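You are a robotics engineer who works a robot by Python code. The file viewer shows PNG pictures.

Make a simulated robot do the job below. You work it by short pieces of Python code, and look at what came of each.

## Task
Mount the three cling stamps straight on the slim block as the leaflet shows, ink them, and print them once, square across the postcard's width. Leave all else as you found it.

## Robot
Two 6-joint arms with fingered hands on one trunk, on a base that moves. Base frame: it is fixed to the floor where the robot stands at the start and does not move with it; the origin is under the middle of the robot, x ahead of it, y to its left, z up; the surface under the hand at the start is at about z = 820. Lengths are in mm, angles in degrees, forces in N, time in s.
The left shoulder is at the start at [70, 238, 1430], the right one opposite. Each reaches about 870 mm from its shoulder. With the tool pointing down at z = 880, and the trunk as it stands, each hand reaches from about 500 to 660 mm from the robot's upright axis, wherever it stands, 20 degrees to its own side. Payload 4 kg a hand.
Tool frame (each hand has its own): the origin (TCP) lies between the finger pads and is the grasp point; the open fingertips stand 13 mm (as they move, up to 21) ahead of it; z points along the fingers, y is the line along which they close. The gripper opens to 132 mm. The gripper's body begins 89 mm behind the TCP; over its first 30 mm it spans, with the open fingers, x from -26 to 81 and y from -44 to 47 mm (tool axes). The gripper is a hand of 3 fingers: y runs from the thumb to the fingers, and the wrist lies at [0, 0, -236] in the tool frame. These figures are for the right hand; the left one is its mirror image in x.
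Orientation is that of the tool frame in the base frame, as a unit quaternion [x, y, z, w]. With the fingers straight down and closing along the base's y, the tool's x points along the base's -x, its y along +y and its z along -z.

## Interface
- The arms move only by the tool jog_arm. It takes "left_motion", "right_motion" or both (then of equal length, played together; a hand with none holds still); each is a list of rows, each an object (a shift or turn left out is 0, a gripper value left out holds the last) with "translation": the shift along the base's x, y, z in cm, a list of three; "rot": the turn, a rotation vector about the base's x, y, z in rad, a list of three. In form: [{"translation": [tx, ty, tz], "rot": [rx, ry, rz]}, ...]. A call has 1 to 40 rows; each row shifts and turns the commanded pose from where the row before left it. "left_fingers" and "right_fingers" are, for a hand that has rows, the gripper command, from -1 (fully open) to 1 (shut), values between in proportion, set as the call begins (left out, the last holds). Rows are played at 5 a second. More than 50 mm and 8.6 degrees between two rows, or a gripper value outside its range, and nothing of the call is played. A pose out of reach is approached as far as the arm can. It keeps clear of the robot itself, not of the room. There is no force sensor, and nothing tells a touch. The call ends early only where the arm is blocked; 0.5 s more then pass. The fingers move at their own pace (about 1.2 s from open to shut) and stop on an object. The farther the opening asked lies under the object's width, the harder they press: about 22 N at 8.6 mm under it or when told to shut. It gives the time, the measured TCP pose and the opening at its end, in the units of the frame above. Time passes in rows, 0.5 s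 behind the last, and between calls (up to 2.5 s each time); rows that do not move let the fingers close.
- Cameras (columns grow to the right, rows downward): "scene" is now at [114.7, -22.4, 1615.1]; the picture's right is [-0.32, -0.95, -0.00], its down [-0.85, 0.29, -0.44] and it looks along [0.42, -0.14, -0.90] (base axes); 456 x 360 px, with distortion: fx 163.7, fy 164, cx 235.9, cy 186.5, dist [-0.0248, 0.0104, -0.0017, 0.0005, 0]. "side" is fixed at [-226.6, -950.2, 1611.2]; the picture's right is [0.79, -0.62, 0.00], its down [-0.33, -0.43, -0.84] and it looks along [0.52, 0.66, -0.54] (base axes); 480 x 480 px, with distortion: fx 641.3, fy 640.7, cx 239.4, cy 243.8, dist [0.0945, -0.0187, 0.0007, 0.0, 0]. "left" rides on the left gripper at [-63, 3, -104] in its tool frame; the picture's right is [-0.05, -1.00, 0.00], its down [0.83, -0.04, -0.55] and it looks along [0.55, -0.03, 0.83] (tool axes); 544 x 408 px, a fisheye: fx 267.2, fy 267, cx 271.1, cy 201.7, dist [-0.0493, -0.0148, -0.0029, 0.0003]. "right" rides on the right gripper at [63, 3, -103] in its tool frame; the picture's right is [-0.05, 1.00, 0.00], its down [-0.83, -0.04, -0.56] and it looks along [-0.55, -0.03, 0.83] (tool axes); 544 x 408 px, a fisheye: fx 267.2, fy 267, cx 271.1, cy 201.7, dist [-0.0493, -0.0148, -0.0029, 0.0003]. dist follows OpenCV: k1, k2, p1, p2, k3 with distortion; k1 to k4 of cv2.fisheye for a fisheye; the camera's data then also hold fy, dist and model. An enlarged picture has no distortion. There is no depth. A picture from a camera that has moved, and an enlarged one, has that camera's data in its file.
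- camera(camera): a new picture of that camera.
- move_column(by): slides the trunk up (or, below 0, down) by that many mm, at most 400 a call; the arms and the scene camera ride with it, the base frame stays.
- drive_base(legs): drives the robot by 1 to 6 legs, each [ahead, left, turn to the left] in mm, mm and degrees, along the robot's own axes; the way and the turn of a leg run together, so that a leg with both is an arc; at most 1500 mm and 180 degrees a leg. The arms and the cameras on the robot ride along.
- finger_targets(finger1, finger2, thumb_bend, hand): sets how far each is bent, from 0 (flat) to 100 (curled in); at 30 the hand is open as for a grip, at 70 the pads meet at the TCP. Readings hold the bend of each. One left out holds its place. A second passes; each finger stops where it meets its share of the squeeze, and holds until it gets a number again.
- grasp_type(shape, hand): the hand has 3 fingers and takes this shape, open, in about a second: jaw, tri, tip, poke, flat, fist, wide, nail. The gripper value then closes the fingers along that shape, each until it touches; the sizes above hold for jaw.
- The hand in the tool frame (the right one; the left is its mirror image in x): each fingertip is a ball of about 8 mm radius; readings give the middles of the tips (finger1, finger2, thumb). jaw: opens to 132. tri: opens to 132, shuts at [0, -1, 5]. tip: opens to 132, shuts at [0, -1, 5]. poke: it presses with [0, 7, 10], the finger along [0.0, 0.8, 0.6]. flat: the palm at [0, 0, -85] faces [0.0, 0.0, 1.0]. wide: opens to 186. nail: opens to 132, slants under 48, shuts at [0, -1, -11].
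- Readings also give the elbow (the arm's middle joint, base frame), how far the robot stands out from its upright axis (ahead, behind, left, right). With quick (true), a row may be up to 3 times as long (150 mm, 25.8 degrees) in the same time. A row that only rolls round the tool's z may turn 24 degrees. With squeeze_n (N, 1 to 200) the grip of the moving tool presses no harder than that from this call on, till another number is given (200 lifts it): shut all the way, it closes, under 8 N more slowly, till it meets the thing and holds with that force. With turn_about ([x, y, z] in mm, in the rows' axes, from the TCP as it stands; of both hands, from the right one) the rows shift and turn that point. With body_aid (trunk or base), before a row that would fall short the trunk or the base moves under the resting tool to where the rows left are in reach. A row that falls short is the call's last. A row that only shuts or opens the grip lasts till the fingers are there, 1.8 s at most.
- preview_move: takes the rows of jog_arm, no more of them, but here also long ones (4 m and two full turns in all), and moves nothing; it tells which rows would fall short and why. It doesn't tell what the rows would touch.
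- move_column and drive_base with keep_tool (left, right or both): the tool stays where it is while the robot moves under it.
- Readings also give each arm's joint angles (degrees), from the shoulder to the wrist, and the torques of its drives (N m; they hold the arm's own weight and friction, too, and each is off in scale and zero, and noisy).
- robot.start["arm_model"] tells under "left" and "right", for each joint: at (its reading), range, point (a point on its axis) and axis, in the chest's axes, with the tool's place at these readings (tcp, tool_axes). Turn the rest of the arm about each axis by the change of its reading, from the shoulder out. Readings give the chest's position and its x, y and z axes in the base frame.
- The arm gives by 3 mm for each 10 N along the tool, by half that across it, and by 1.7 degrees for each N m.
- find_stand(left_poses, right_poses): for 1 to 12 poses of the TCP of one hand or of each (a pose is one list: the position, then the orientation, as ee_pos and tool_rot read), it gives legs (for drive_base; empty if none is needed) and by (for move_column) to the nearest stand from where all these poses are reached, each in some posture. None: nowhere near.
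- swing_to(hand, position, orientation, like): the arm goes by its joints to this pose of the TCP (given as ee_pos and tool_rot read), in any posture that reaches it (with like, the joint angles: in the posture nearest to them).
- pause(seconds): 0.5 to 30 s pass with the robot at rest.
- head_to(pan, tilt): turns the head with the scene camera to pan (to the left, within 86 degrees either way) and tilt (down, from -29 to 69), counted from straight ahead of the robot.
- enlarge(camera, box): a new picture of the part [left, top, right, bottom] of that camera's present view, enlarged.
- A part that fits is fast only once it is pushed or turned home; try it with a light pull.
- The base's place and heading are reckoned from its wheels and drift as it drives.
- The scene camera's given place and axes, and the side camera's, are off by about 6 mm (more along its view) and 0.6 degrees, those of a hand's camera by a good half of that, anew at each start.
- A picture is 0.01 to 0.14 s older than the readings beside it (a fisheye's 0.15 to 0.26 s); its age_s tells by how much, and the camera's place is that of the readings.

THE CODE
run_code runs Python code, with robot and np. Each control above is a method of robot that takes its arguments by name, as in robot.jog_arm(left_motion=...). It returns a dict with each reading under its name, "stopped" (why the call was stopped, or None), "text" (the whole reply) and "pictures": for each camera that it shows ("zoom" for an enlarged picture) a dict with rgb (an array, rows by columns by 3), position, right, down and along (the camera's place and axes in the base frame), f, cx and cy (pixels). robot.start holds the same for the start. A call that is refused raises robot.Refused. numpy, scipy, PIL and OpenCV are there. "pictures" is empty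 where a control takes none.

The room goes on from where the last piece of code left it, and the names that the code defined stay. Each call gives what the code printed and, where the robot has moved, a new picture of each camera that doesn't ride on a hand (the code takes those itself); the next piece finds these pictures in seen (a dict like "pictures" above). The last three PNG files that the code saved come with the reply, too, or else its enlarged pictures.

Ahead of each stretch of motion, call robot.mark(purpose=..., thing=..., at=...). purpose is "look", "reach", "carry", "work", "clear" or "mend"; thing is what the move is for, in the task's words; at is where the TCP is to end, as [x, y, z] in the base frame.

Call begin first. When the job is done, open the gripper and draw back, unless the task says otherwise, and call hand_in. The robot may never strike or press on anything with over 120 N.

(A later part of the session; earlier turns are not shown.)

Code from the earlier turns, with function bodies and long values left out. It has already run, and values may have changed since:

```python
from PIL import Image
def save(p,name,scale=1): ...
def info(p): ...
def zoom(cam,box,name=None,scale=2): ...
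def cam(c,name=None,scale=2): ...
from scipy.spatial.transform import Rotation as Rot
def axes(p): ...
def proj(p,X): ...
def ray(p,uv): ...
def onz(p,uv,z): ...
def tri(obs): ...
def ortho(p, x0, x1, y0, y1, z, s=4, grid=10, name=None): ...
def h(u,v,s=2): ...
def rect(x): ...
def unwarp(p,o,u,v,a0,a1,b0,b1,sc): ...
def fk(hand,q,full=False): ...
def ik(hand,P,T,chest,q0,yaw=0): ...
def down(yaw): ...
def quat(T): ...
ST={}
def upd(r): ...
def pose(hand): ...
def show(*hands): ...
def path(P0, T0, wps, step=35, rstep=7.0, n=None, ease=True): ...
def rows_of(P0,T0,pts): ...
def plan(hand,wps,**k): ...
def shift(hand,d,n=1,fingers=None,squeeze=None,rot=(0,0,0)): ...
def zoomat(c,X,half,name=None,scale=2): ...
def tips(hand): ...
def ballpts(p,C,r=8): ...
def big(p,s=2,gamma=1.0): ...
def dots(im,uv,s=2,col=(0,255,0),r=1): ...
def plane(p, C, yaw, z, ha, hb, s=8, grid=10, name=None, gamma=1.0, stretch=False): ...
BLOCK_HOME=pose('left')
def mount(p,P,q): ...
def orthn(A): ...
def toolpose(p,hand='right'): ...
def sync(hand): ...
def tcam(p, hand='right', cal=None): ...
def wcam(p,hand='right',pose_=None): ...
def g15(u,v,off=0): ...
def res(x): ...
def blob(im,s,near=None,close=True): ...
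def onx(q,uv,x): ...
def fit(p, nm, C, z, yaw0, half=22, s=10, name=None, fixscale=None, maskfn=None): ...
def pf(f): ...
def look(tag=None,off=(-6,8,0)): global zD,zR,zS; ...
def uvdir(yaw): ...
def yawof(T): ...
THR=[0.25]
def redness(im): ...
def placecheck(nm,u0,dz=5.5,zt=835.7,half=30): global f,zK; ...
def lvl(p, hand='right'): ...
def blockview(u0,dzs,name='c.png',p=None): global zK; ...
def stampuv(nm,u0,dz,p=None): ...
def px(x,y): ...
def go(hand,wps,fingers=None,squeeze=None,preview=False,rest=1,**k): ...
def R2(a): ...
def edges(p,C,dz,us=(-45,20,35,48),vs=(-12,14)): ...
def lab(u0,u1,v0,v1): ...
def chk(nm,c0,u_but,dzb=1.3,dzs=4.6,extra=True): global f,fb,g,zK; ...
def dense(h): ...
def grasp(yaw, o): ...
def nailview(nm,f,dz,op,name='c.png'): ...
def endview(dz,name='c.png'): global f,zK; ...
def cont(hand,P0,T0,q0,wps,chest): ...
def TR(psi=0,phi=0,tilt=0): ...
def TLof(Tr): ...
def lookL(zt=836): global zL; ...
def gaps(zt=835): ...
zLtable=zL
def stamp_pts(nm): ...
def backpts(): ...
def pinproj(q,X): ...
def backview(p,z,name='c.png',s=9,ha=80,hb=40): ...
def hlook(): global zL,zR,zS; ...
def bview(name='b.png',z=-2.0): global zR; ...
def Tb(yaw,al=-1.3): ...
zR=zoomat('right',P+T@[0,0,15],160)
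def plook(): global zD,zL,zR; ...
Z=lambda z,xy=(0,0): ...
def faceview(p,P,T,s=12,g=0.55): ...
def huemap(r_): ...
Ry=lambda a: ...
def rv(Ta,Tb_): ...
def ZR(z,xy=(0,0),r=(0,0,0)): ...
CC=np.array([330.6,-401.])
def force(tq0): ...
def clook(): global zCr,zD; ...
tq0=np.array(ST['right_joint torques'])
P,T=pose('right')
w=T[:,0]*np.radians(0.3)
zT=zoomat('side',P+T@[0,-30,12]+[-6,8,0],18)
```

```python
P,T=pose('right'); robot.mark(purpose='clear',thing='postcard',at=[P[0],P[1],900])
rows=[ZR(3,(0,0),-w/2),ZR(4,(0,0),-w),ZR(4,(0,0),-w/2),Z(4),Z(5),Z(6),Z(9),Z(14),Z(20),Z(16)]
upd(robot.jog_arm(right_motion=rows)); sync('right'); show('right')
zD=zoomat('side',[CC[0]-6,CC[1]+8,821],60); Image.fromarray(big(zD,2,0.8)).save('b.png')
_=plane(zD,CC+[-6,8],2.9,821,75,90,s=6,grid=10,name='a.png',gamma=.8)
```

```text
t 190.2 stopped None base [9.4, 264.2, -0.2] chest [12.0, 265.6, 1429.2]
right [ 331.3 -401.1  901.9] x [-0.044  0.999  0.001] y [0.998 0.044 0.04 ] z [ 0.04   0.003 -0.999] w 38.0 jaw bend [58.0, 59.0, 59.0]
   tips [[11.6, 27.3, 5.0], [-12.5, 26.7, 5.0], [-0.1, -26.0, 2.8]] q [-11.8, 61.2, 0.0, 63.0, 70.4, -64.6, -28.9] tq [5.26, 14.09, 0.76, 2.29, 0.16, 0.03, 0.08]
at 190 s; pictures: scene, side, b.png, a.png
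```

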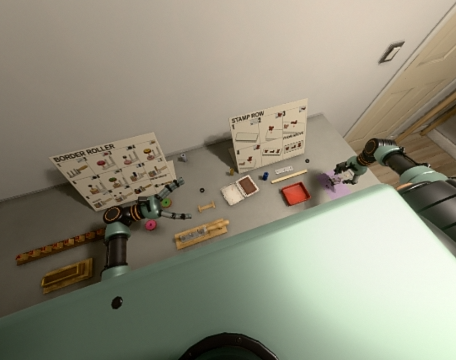

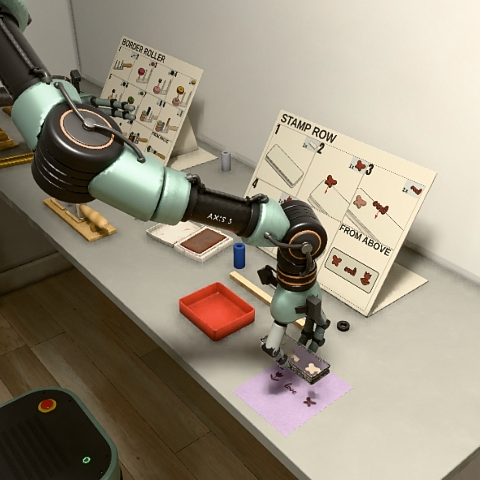

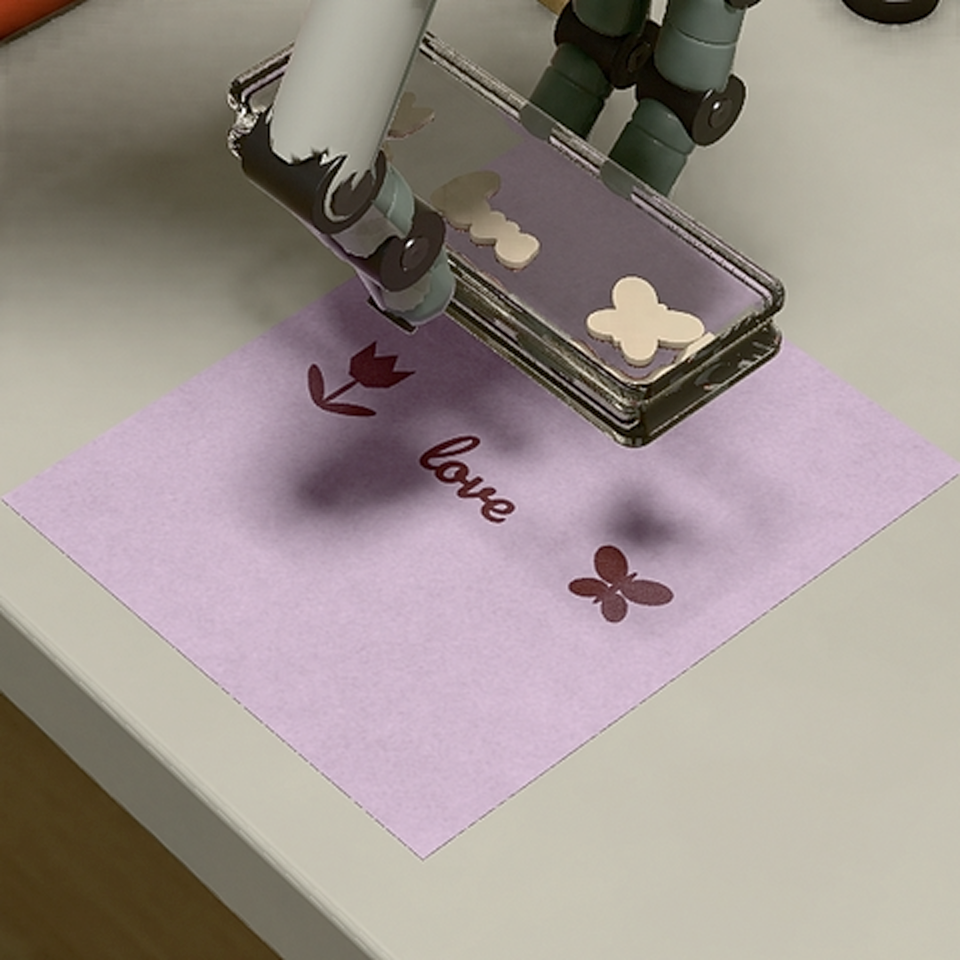

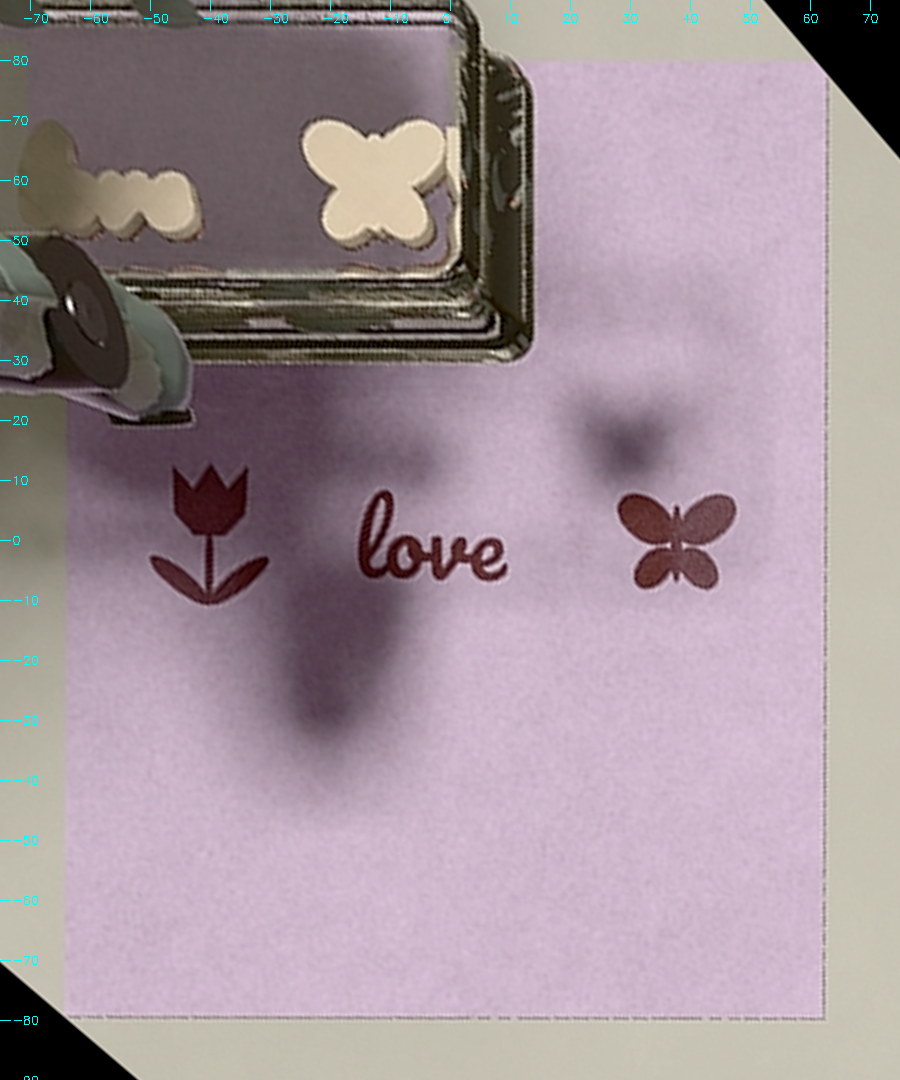

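```python
sync('left'); PL,TLm=pose('left'); PR,TRm=pose('right')
TRt=Rot.from_matrix(np.stack([-TLm[:,1],-TLm[:,0],-TLm[:,2]],1)).as_matrix()@Rot.from_euler('x',-1.2,degrees=True).as_matrix()
PRh=np.array([407.6,243,1048.0])
rowsR=plan('right',[((365,-150,985),Rot.from_rotvec([np.radians(28),0,0]).as_matrix()@down(-52)),((405,170,1045),Rot.from_rotvec([np.radians(84),0,0]).as_matrix()@down(-4)),(PRh,TRt)],step=40,rstep=7.5)
n=len(rowsR); dl=np.array([0,243+42-PL[1],0.])
wl=np.r_[np.zeros(n-7),[.06,.14,.2,.22,.2,.12,.06]]
rowsL=[{'translation':(dl*k/10).tolist()} for k in wl]
rowsR+=[Z(0)]*3; rowsL+=[Z(0)]*3
r=robot.preview_move(right_motion=rowsR,left_motion=rowsL); print(n,r['text'])
if 'every row is in reach' in r['text']:
    robot.mark(purpose='carry',thing='slim block',at=PRh.tolist())
    upd(robot.jog_arm(right_motion=rowsR,left_motion=rowsL))
    sync('left'); sync('right'); show('left','right')
    P,T=pose('right'); PL,TLm=pose('left')
    zL=zoomat('left',P+T@[0,0,15],150); Image.fromarray(big(zL,2,0.8)).save('a.png')
    bview('b.png')
    zS=zoomat('scene',P+[0,15,0],28); Image.fromarray(big(zS,2,0.8)).save('c.png')
```

```text
20 every row is in reach
left fingertips at the last pose, as now bent (base frame): [[481.0, 281.0, 1061.0], [481.0, 281.0, 1037.0], [332.0, 282.0, 1049.0]]
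right fingertips at the last pose, as now bent (base frame): [[394.0, 247.0, 1073.0], [418.0, 247.0, 1073.0], [406.0, 246.0, 1020.0]]
t 195.8 stopped None base [9.4, 264.2, -0.2] chest [10.1, 268.0, 1429.9]
left [ 406.8  286.9 1047.8] x [-0.    -0.005 -1.   ] y [ 1.    -0.003 -0.   ] z [-0.003 -1.     0.005] w 132.0 jaw bend [30.0, 30.0, 30.0]
   tips [[-12.9, 74.1, 4.7], [11.9, 73.3, 5.2], [-0.3, -75.1, 4.0]] q [-2.7, 3.0, 0.0, 87.0, 93.3, -90.1, -5.7] tq [5.59, 0.24, 1.16, 5.44, 0.64, -0.16, -0.08]
right [ 404.9  241.3 1045.4] x [-1.     0.006 -0.002] y [-0.002 -0.018  1.   ] z [0.006 1.    0.018] w 37.3 jaw bend [59.0, 59.0, 59.0]
   tips [[11.6, 27.3, 5.0], [-12.5, 26.7, 5.0], [-0.1, -24.4, 3.1]] q [-2.8, 3.5, 0.0, 86.0, 94.5, -90.2, -96.9] tq [8.69, -0.17, 0.74, 8.09, 1.06, -0.11, 0.01]
at 196 s; pictures: scene, side, a.png, b.png, c.png
```

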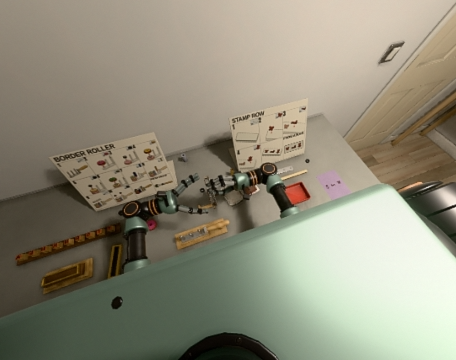

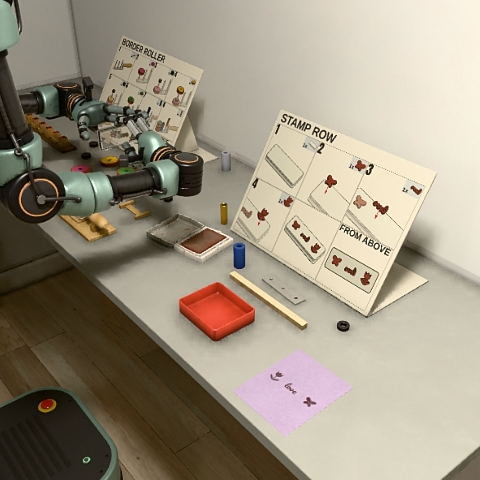

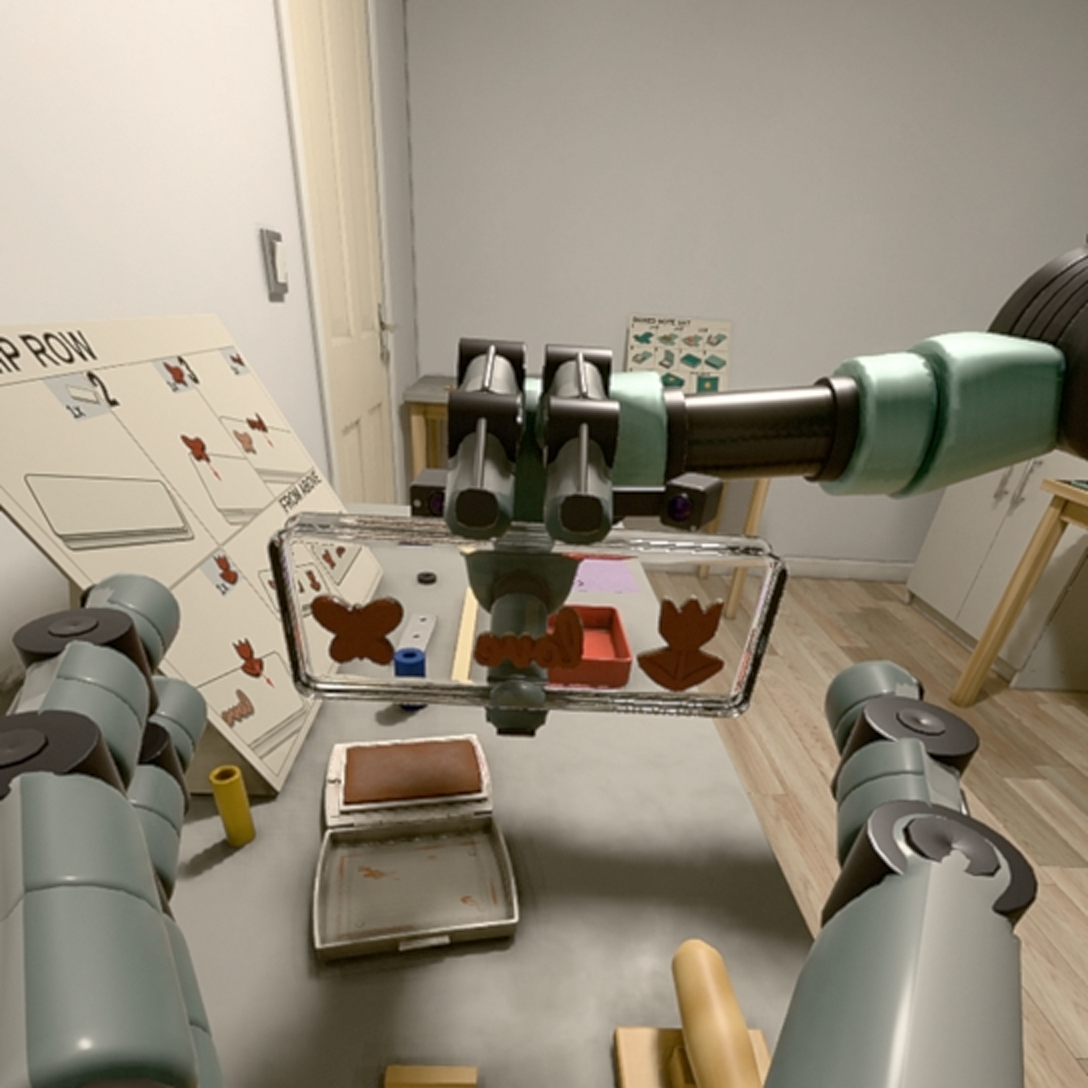

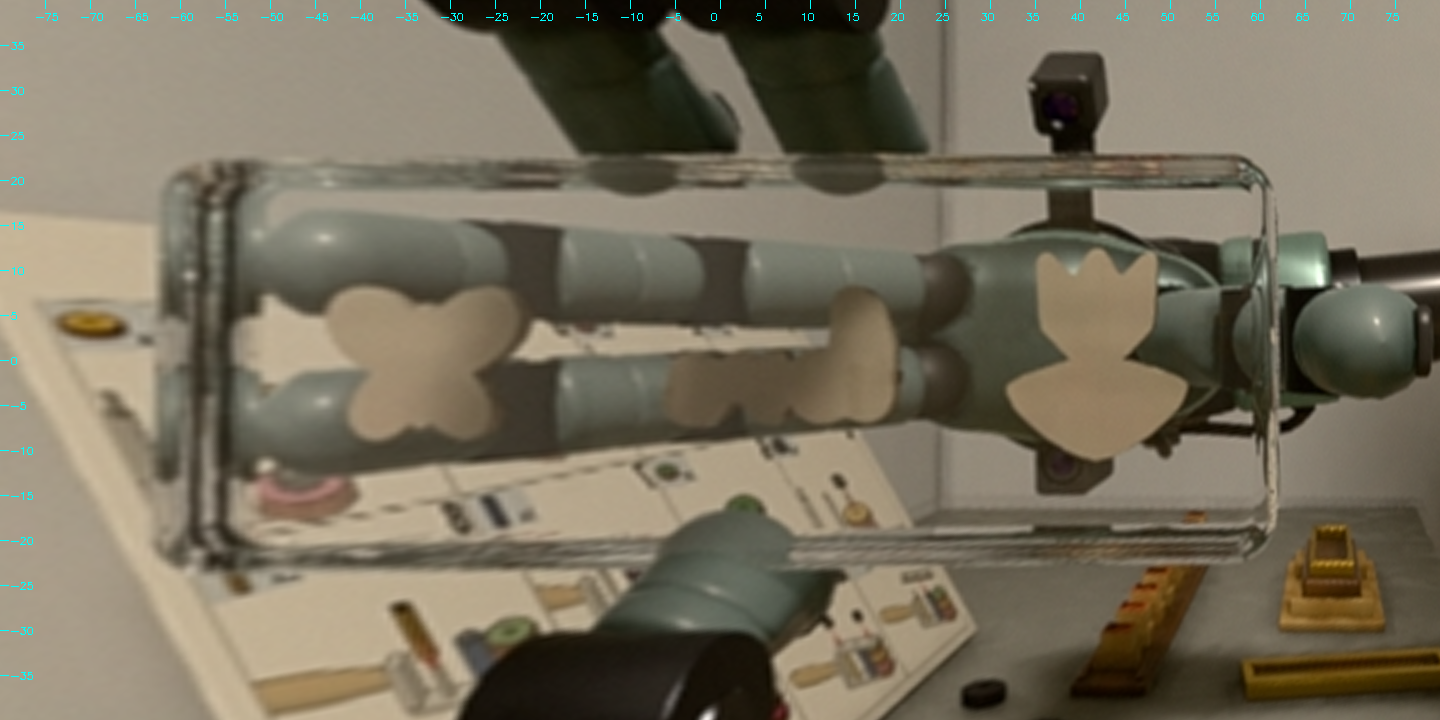

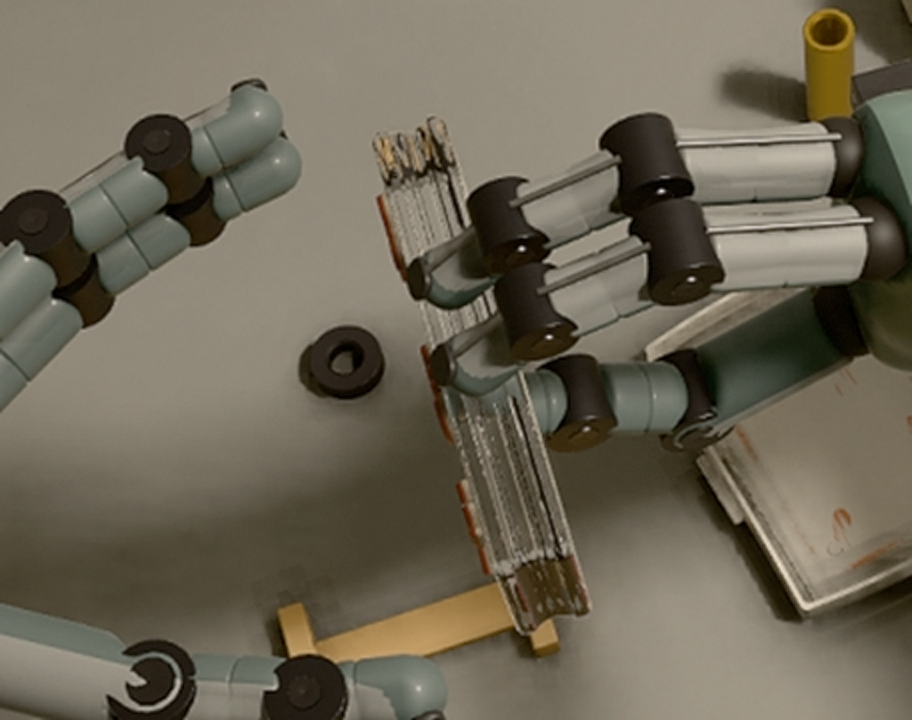

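```python
def lfit(p,dzs):
    q=wcam(p,'left',(np.zeros(3),down(0))); U0,V0=uvdir(0)
    for dz in dzs:
        out=[]
        for nm,u in (('but',-40),('tul',38)):
            try:
                f=fit(q,nm,u*U0,dz,0,half=17); out.append((nm,round(f['c']@U0,2),round(f['c']@V0,2),round(f['yaw'],1),round(f['scale'],3),round(f['med'],2)))
            except Exception as e: out.append((nm,str(e)))
        print(dz,out)
    return q
THR[0]=0.22
q=lfit(zL,(-27,-29,-31))
_=plane(q,[0,0],0,-32,80,36,s=9,grid=5,name='c.png',gamma=.7)
print('ref'); _=lfit(zLtable,(5,))
```

```text
-27 [('but', np.float64(-37.33), np.float64(-0.77), np.float64(0.0), np.float64(0.909), 0.2), ('tul', np.float64(39.56), np.float64(-0.91), np.float64(0.7), np.float64(0.929), 0.16)]
-29 [('but', np.float64(-37.89), np.float64(-1.81), np.float64(0.2), np.float64(0.921), 0.2), ('tul', np.float64(40.15), np.float64(-1.92), np.float64(0.5), np.float64(0.942), 0.17)]
-31 [('but', np.float64(-38.44), np.float64(-2.8), np.float64(0.1), np.float64(0.936), 0.19), ('tul', np.float64(40.78), np.float64(-2.92), np.float64(0.6), np.float64(0.957), 0.16)]
ref
5 [('but', np.float64(-41.18), np.float64(-0.36), np.float64(-0.5), np.float64(0.999), 0.09), ('tul', np.float64(38.07), np.float64(-0.28), np.float64(-0.7), np.float64(0.991), 0.13)]
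at 196 s; pictures: c.png
```

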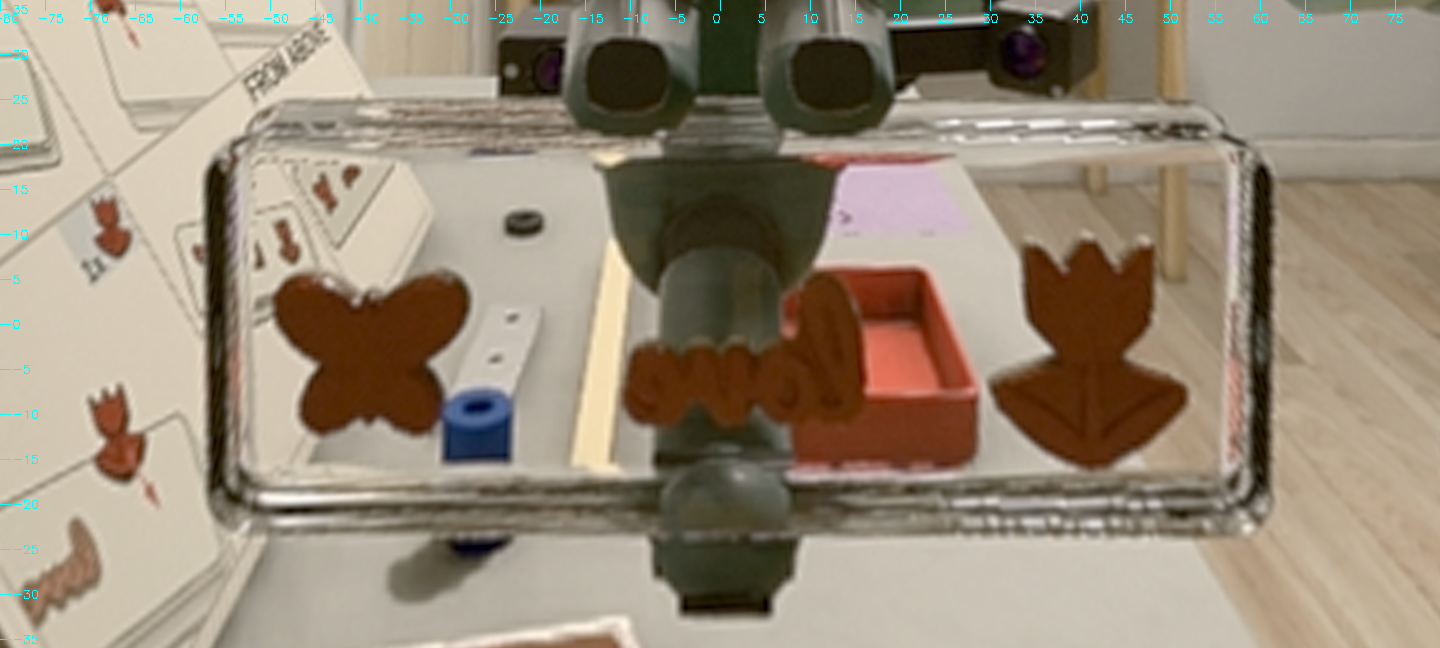

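```python
PL,TLm=pose('left'); robot.mark(purpose='reach',thing='slim block',at=(PL+[-2.7,-35.5,-2.5]).tolist())
rows=[{'translation':[-0.2,-0.9,-0.18]},{'translation':[-0.07,-1.2,-0.07]},{'translation':[0,-0.9,0]},{'translation':[0,-0.5,0]},Z(0),Z(0)]
upd(robot.jog_arm(left_motion=rows))
def h2():
    global zL
    sync('left'); sync('right'); show('left','right'); PL,TLm=pose('left')
    zL=zoomat('left',PL,150); Image.fromarray(big(zL,2,0.8)).save('a.png')
    q=lfit(zL,(3,5,7))
    zS=zoomat('scene',PL+[0,0,0],26); Image.fromarray(big(zS,2,0.8)).save('c.png')
h2()
```

```text
t 197.1 stopped None base [9.4, 264.2, -0.2] chest [10.1, 267.9, 1429.9]
left [ 402.7  251.7 1046.2] x [ 0.001 -0.004 -1.   ] y [ 1.    -0.002  0.001] z [-0.002 -1.     0.004] w 132.0 jaw bend [30.0, 30.0, 30.0]
   tips [[-12.9, 74.1, 4.7], [11.9, 73.3, 5.2], [-0.3, -75.1, 4.0]] q [-3.3, -2.5, 0.0, 87.2, 87.8, -89.8, -6.1] tq [4.82, -1.51, 1.07, 5.37, 0.64, -0.15, -0.17]
right [ 405.   241.2 1045.6] x [-1.     0.006 -0.002] y [-0.002 -0.018  1.   ] z [0.006 1.    0.018] w 37.3 jaw bend [59.0, 59.0, 59.0]
   tips [[11.6, 27.3, 5.0], [-12.5, 26.7, 5.0], [-0.1, -24.4, 3.1]] q [-2.8, 3.5, 0.0, 86.0, 94.5, -90.2, -96.9] tq [8.09, -0.28, 0.96, 8.43, 1.1, -0.22, 0.06]
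3 [('but', np.float64(-42.25), np.float64(-2.0), np.float64(0.3), np.float64(0.961), 0.18), ('tul', np.float64(37.78), np.float64(-2.27), np.float64(0.6), np.float64(0.983), 0.18)]
5 [('but', np.float64(-41.45), np.float64(-0.69), np.float64(0.4), np.float64(0.942), 0.2), ('tul', np.float64(37.03), np.float64(-0.95), np.float64(0.7), np.float64(0.964), 0.17)]
7 [('but', np.float64(-40.65), np.float64(0.64), np.float64(0.2), np.float64(0.923), 0.19), ('tul', np.float64(36.25), np.float64(0.39), np.float64(0.5), np.float64(0.945), 0.18)]
at 197 s; pictures: scene, side, a.png, c.png
```

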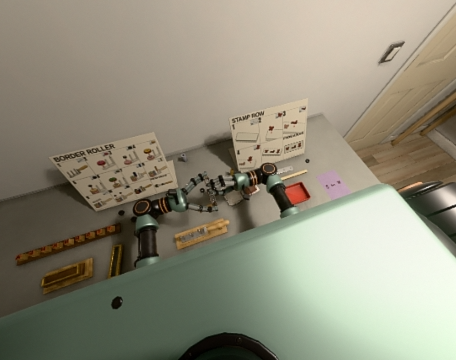

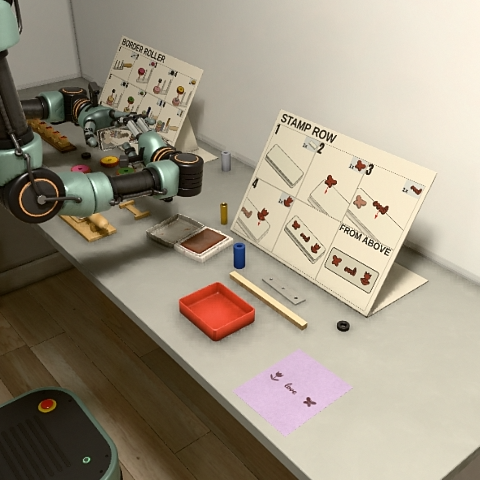

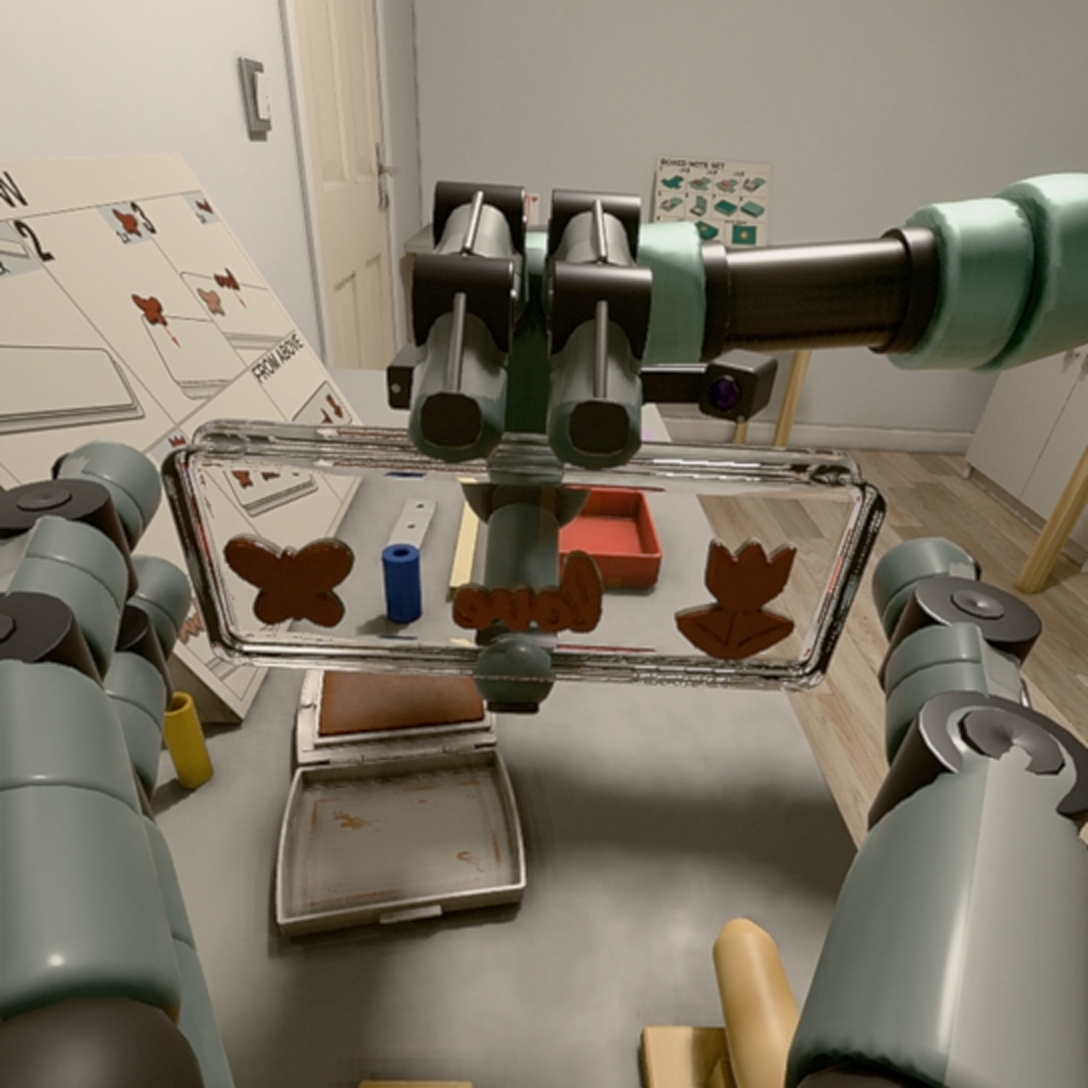

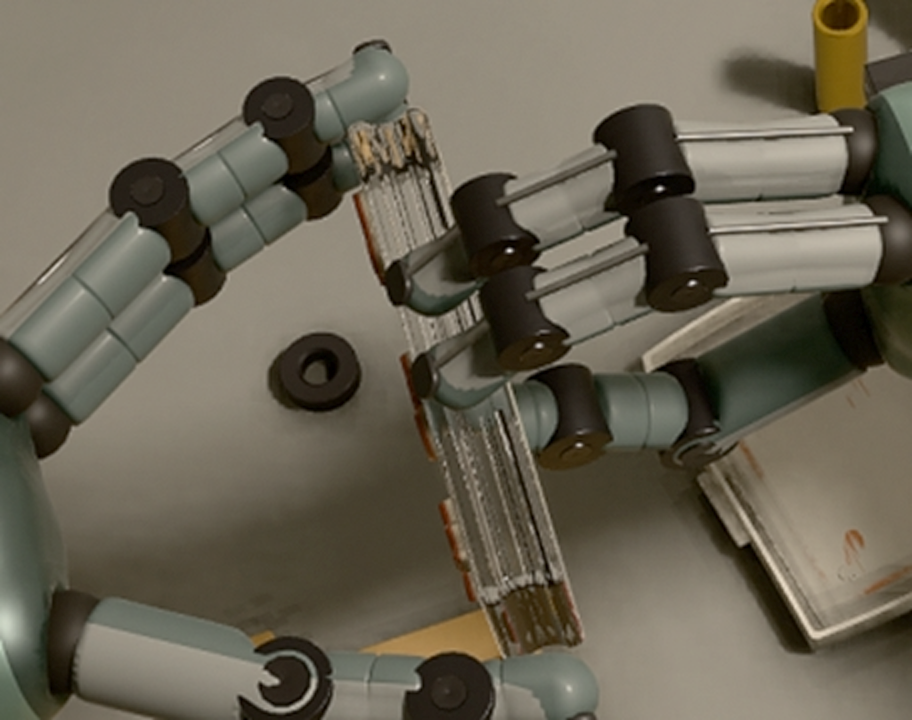

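```python
upd(robot.jog_arm(left_motion=[Z(0),Z(0)],left_fingers=-0.6,squeeze_n=14)); h2()
```

```text
t 198.3 stopped None base [9.4, 264.2, -0.2] chest [10.1, 267.9, 1429.9]
left [ 402.6  251.7 1046.1] x [ 0.    -0.004 -1.   ] y [ 1.    -0.002  0.   ] z [-0.002 -1.     0.004] w 119.7 jaw bend [35.0, 35.0, 34.0]
   tips [[-11.5, 65.8, 5.4], [11.3, 65.8, 6.0], [0.9, -65.0, 5.3]] q [-3.2, -2.5, 0.0, 87.2, 87.8, -89.8, -6.1] tq [5.19, -1.55, 0.94, 5.09, 0.6, -0.29, -0.1]
right [ 404.8  241.2 1045.6] x [-1.     0.005 -0.002] y [-0.002 -0.018  1.   ] z [0.005 1.    0.018] w 37.3 jaw bend [59.0, 59.0, 59.0]
   tips [[11.6, 27.3, 5.0], [-12.5, 26.7, 5.0], [-0.1, -24.4, 3.1]] q [-2.8, 3.5, 0.0, 86.0, 94.5, -90.3, -96.9] tq [8.06, -1.04, 1.09, 8.13, 1.11, 0.02, 0.06]
3 [('but', np.float64(-42.05), np.float64(-2.2), np.float64(0.4), np.float64(0.961), 0.17), ('tul', np.float64(37.73), np.float64(-2.17), np.float64(0.7), np.float64(0.977), 0.16)]
5 [('but', np.float64(-41.25), np.float64(-0.89), np.float64(0.5), np.float64(0.941), 0.18), ('tul', np.float64(36.97), np.float64(-0.85), np.float64(0.7), np.float64(0.957), 0.16)]
7 [('but', np.float64(-40.46), np.float64(0.44), np.float64(0.3), np.float64(0.922), 0.18), ('tul', np.float64(36.21), np.float64(0.47), np.float64(0.7), np.float64(0.938), 0.16)]
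at 198 s; pictures: scene, side, a.png, c.png
```

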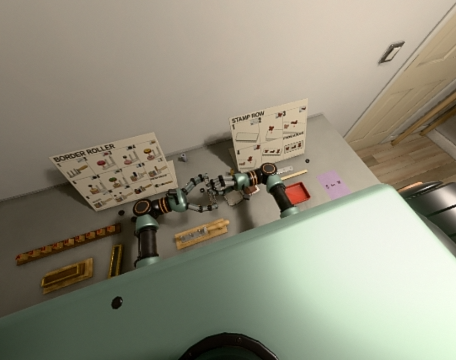

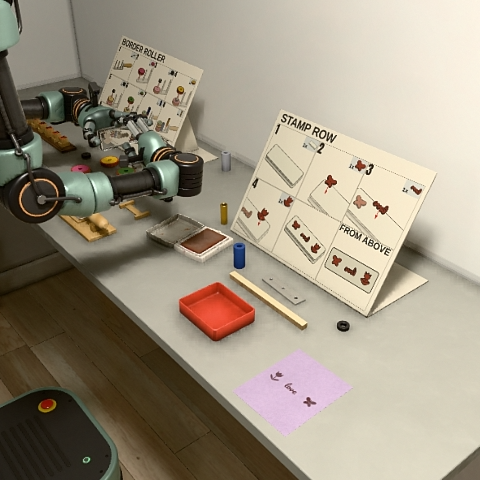

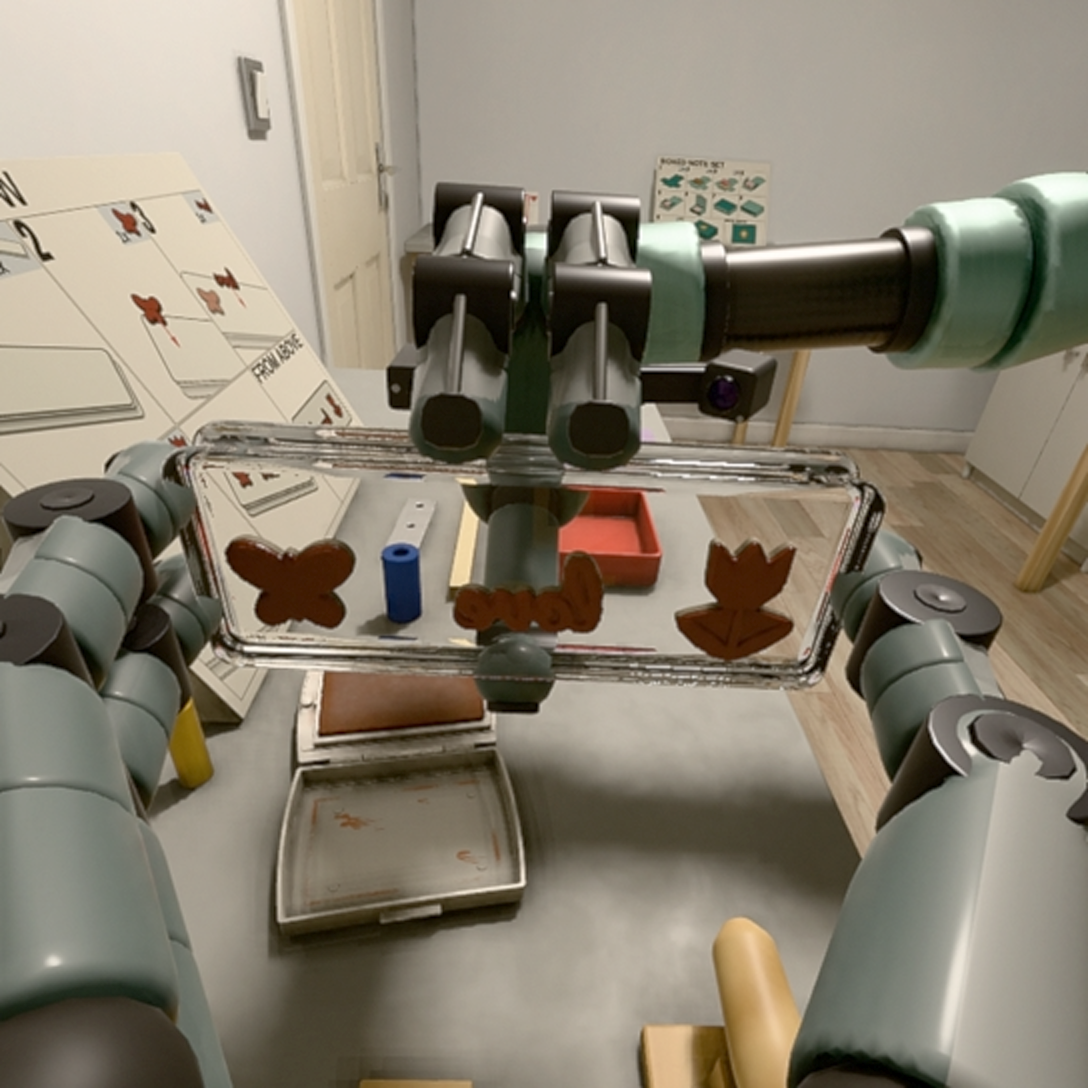

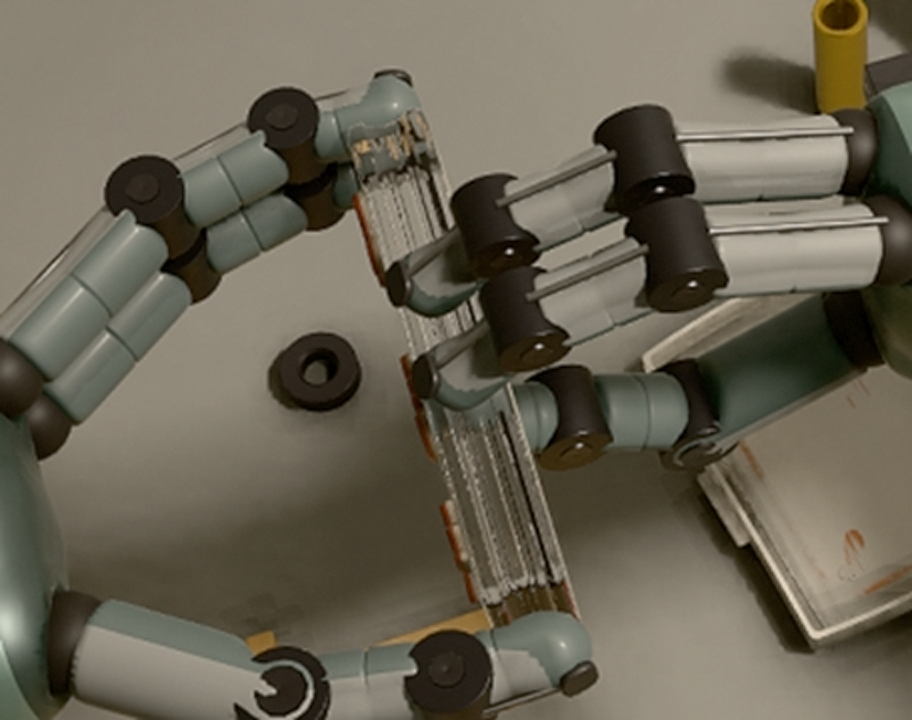

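```python
P,T=pose('right'); robot.mark(purpose='clear',thing='slim block',at=(P+[-20,-125,0]).tolist())
rows=[Z(0),{'translation':[0,-1.2,0]},{'translation':[0,-2.6,0]},{'translation':[-0.5,-3.4,0]},{'translation':[-0.9,-3.3,0]},{'translation':[-0.6,-2.0,0]}]
r=upd(robot.jog_arm(right_motion=rows,right_fingers=-0.6)); h2()
print({k:v for k,v in r.items() if k not in('pictures','text') and not k.startswith(('left_','right_'))})
Ph0,Th0=BLOCK_HOME
for b in ((96,-142,1380),(96,-10,1380),(80,-20,1380),(96,-20,1400),(70,-20,1350)):
    q,e,m=ik('left',[Ph0[0],Ph0[1],833],Th0,np.array(b,float),[40,0,0,30,0,-70,60]); print(b,q.round(),round(e,1),round(m,1))
print(robot.find_stand(left_poses=[list(map(float,[Ph0[0],Ph0[1],833]))+list(quat(Th0)),list(map(float,[Ph0[0]-20,Ph0[1],890]))+list(quat(Th0))])['text'])
```

```text
t 201.5 stopped None base [9.4, 264.2, -0.2] chest [10.1, 267.5, 1429.9]
left [ 402.6  251.7 1045.9] x [ 0.    -0.004 -1.   ] y [ 1.    -0.002  0.   ] z [-0.002 -1.     0.004] w 118.8 jaw bend [35.0, 35.0, 35.0]
   tips [[-11.5, 65.8, 5.4], [11.3, 65.8, 6.0], [0.1, -66.0, 5.4]] q [-3.2, -2.5, 0.0, 87.2, 87.8, -89.8, -6.1] tq [5.6, -1.22, 0.97, 5.39, 0.93, -0.15, -0.11]
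right [ 386.   117.3 1043.5] x [-1.     0.008 -0.001] y [-0.001 -0.018  1.   ] z [0.008 1.    0.018] w 105.3 jaw bend [38.0, 38.0, 38.0]
   tips [[11.8, 59.7, 6.0], [-11.6, 61.0, 4.7], [-0.3, -62.0, 3.2]] q [-5.4, 22.2, 0.0, 83.4, 113.1, -92.5, -101.7] tq [7.31, 4.11, 0.96, 6.48, 0.73, -0.23, 0.09]
3 [('but', np.float64(-42.18), np.float64(-2.74), np.float64(0.1), np.float64(0.962), 0.2), ('tul', np.float64(38.21), np.float64(-2.84), np.float64(0.5), np.float64(0.984), 0.17)]
5 [('but', np.float64(-41.38), np.float64(-1.39), np.float64(0.1), np.float64(0.944), 0.18), ('tul', np.float64(37.42), np.float64(-1.51), np.float64(0.4), np.float64(0.965), 0.17)]
7 [('but', np.float64(-40.58), np.float64(-0.08), np.float64(0.1), np.float64(0.923), 0.2), ('tul', np.float64(36.65), np.float64(-0.18), np.float64(0.4), np.float64(0.945), 0.17)]
{'stopped': None, 'time_s': 201.5, "right joints allow a turn about the tool's z of": [270.0, -70.0], 'trunk travel left (down, up)': [-876.0, 64.0], 'robot x, y, heading': [9.4, 264.2, -0.2], 'stands out': [473.0, 255.0, 294.0, 432.0], 'chest position': [10.1, 267.5, 1429.9], 'chest axes': [[1.0, -0.0026, -0.0016], [0.0026, 1.0, 0.0004], [0.0016, -0.0004, 1.0]], 'head pan, tilt': [-18.7, 63.8]}
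(96, -142, 1380) [ 48.  10.   0.  24.   7. -73.  61.] 0.0 22.0
(96, -10, 1380) [ 44.  -3.   0.  33.  -2. -77.  72.] 0.0 20.3
(80, -20, 1380) [ 55.  -2.   0.  11.  -1. -66.  71.] 1.0 8.7
(96, -20, 1400) [ 48.  -2.   0.  21.  -1. -69.  71.] 0.0 18.6
(70, -20, 1350) [ 52.  -2.   0.  23.  -1. -75.  71.] 0.0 21.1
legs: [[150.0, -150.0, 0.0], [0.0, 0.0, -15.0]]
by: -100.0
at 201 s; pictures: scene, side, a.png, c.png
```

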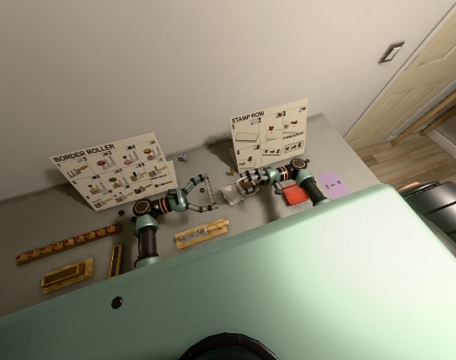

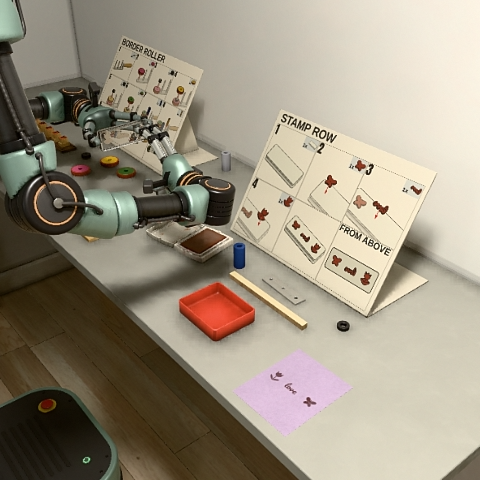

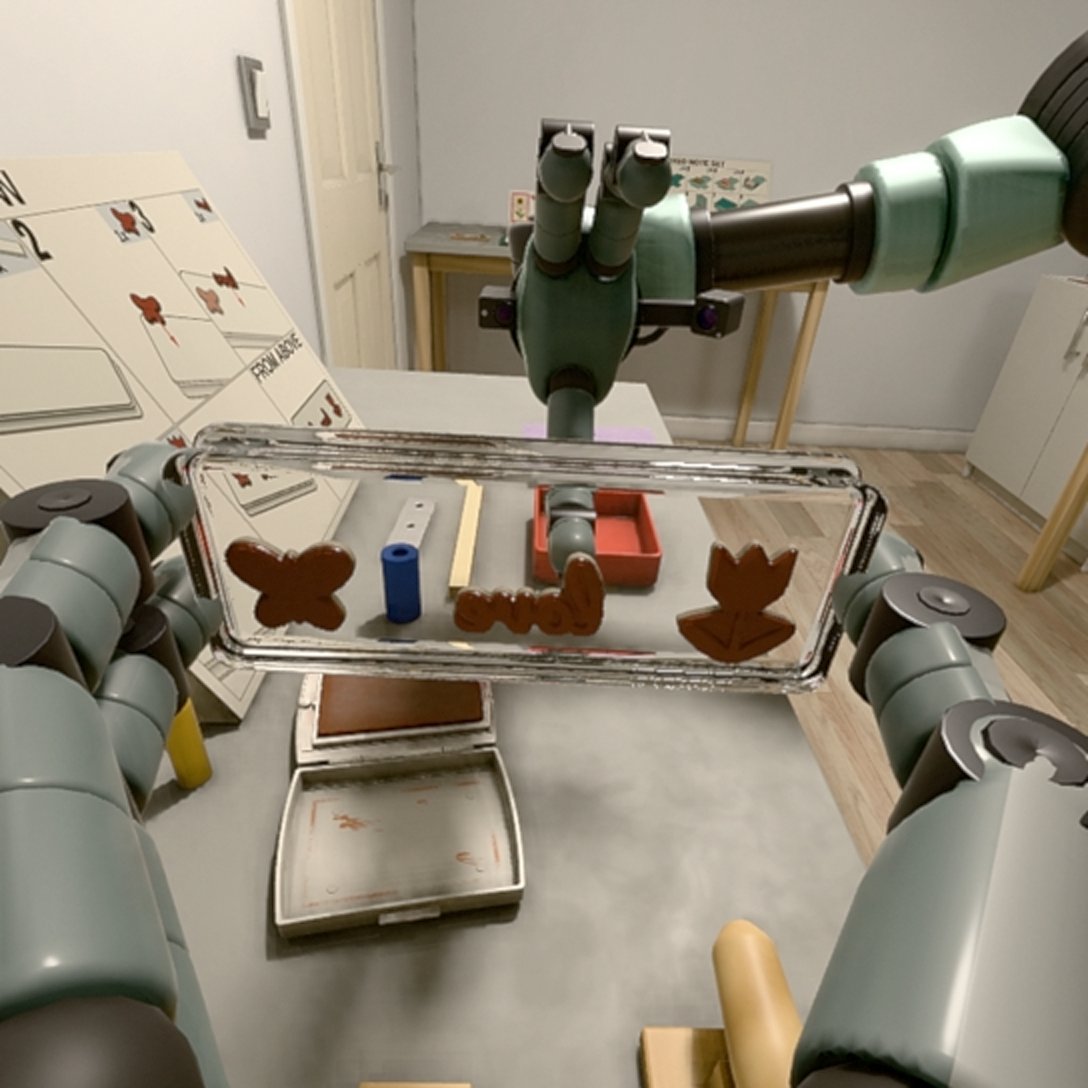

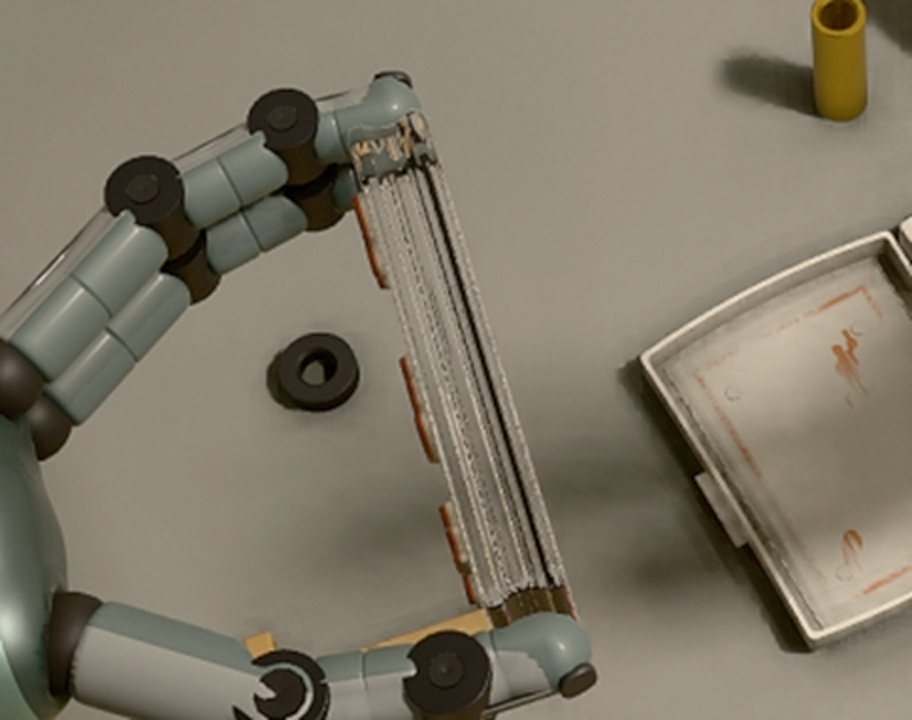

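```python
import inspect
print(BLOCK_HOME)
print(ST.keys())
show()
```

```text
(array([705.9, 201.1, 838.4]), array([[-9.37998445e-01,  3.46633868e-01, -1.96951061e-03],
       [ 3.46633868e-01,  9.38000446e-01,  3.52270191e-04],
       [ 1.96951061e-03, -3.52270191e-04, -9.99997998e-01]]))
dict_keys(['stopped', 'time_s', 'left_ee_pos', 'left_tool_rot', 'left_width', 'left_shape', 'left_bend', 'left_fingertips', 'left_joint angles', 'left_joint torques', 'left_elbow', 'right_ee_pos', 'right_tool_rot', 'right_width', 'right_shape', 'right_bend', 'right_fingertips', 'right_joint angles', 'right_joint torques', 'right_elbow', 'trunk travel left (down, up)', 'robot x, y, heading', 'stands out', 'chest position', 'chest axes', 'head pan, tilt', 'arm_model', "left joints allow a turn about the tool's z of", "right joints allow a turn about the tool's z of"])
t 201.5 stopped None base [9.4, 264.2, -0.2] chest [10.1, 267.5, 1429.9]
at 201 s; pictures: none, as the robot has not moved
```

```python
show('left','right')
print(ST['left_elbow'],ST['right_elbow'],ST['head pan, tilt'],ST['stands out'],ST['trunk travel left (down, up)'])
from PIL import Image
for c in ('scene','side','left'):
    p=cam(c); Image.fromarray(p['rgb']).resize((p['rgb'].shape[1]*2,p['rgb'].shape[0]*2),Image.LANCZOS).save(f'/tmp/{c}.png')
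```

```text
t 201.5 stopped None base [9.4, 264.2, -0.2] chest [10.1, 267.5, 1429.9]
left [ 402.6  251.7 1045.9] x [ 0.    -0.004 -1.   ] y [ 1.    -0.002  0.   ] z [-0.002 -1.     0.004] w 118.8 jaw bend [35.0, 35.0, 35.0]
   tips [[-11.5, 65.8, 5.4], [11.3, 65.8, 6.0], [0.1, -66.0, 5.4]] q [-3.2, -2.5, 0.0, 87.2, 87.8, -89.8, -6.1] tq [5.6, -1.22, 0.97, 5.39, 0.93, -0.15, -0.11]
right [ 386.   117.3 1043.5] x [-1.     0.008 -0.001] y [-0.001 -0.018  1.   ] z [0.008 1.    0.018] w 105.3 jaw bend [38.0, 38.0, 38.0]
   tips [[11.8, 59.7, 6.0], [-11.6, 61.0, 4.7], [-0.3, -62.0, 3.2]] q [-5.4, 22.2, 0.0, 83.4, 113.1, -92.5, -101.7] tq [7.31, 4.11, 0.96, 6.48, 0.73, -0.23, 0.09]
[89.2, 490.7, 1107.4] [79.9, -89.1, 1132.3] [-18.7, 63.8] [473.0, 255.0, 294.0, 432.0] [-876.0, 64.0]
at 201 s; pictures: scene.png, side.png, left.png
```

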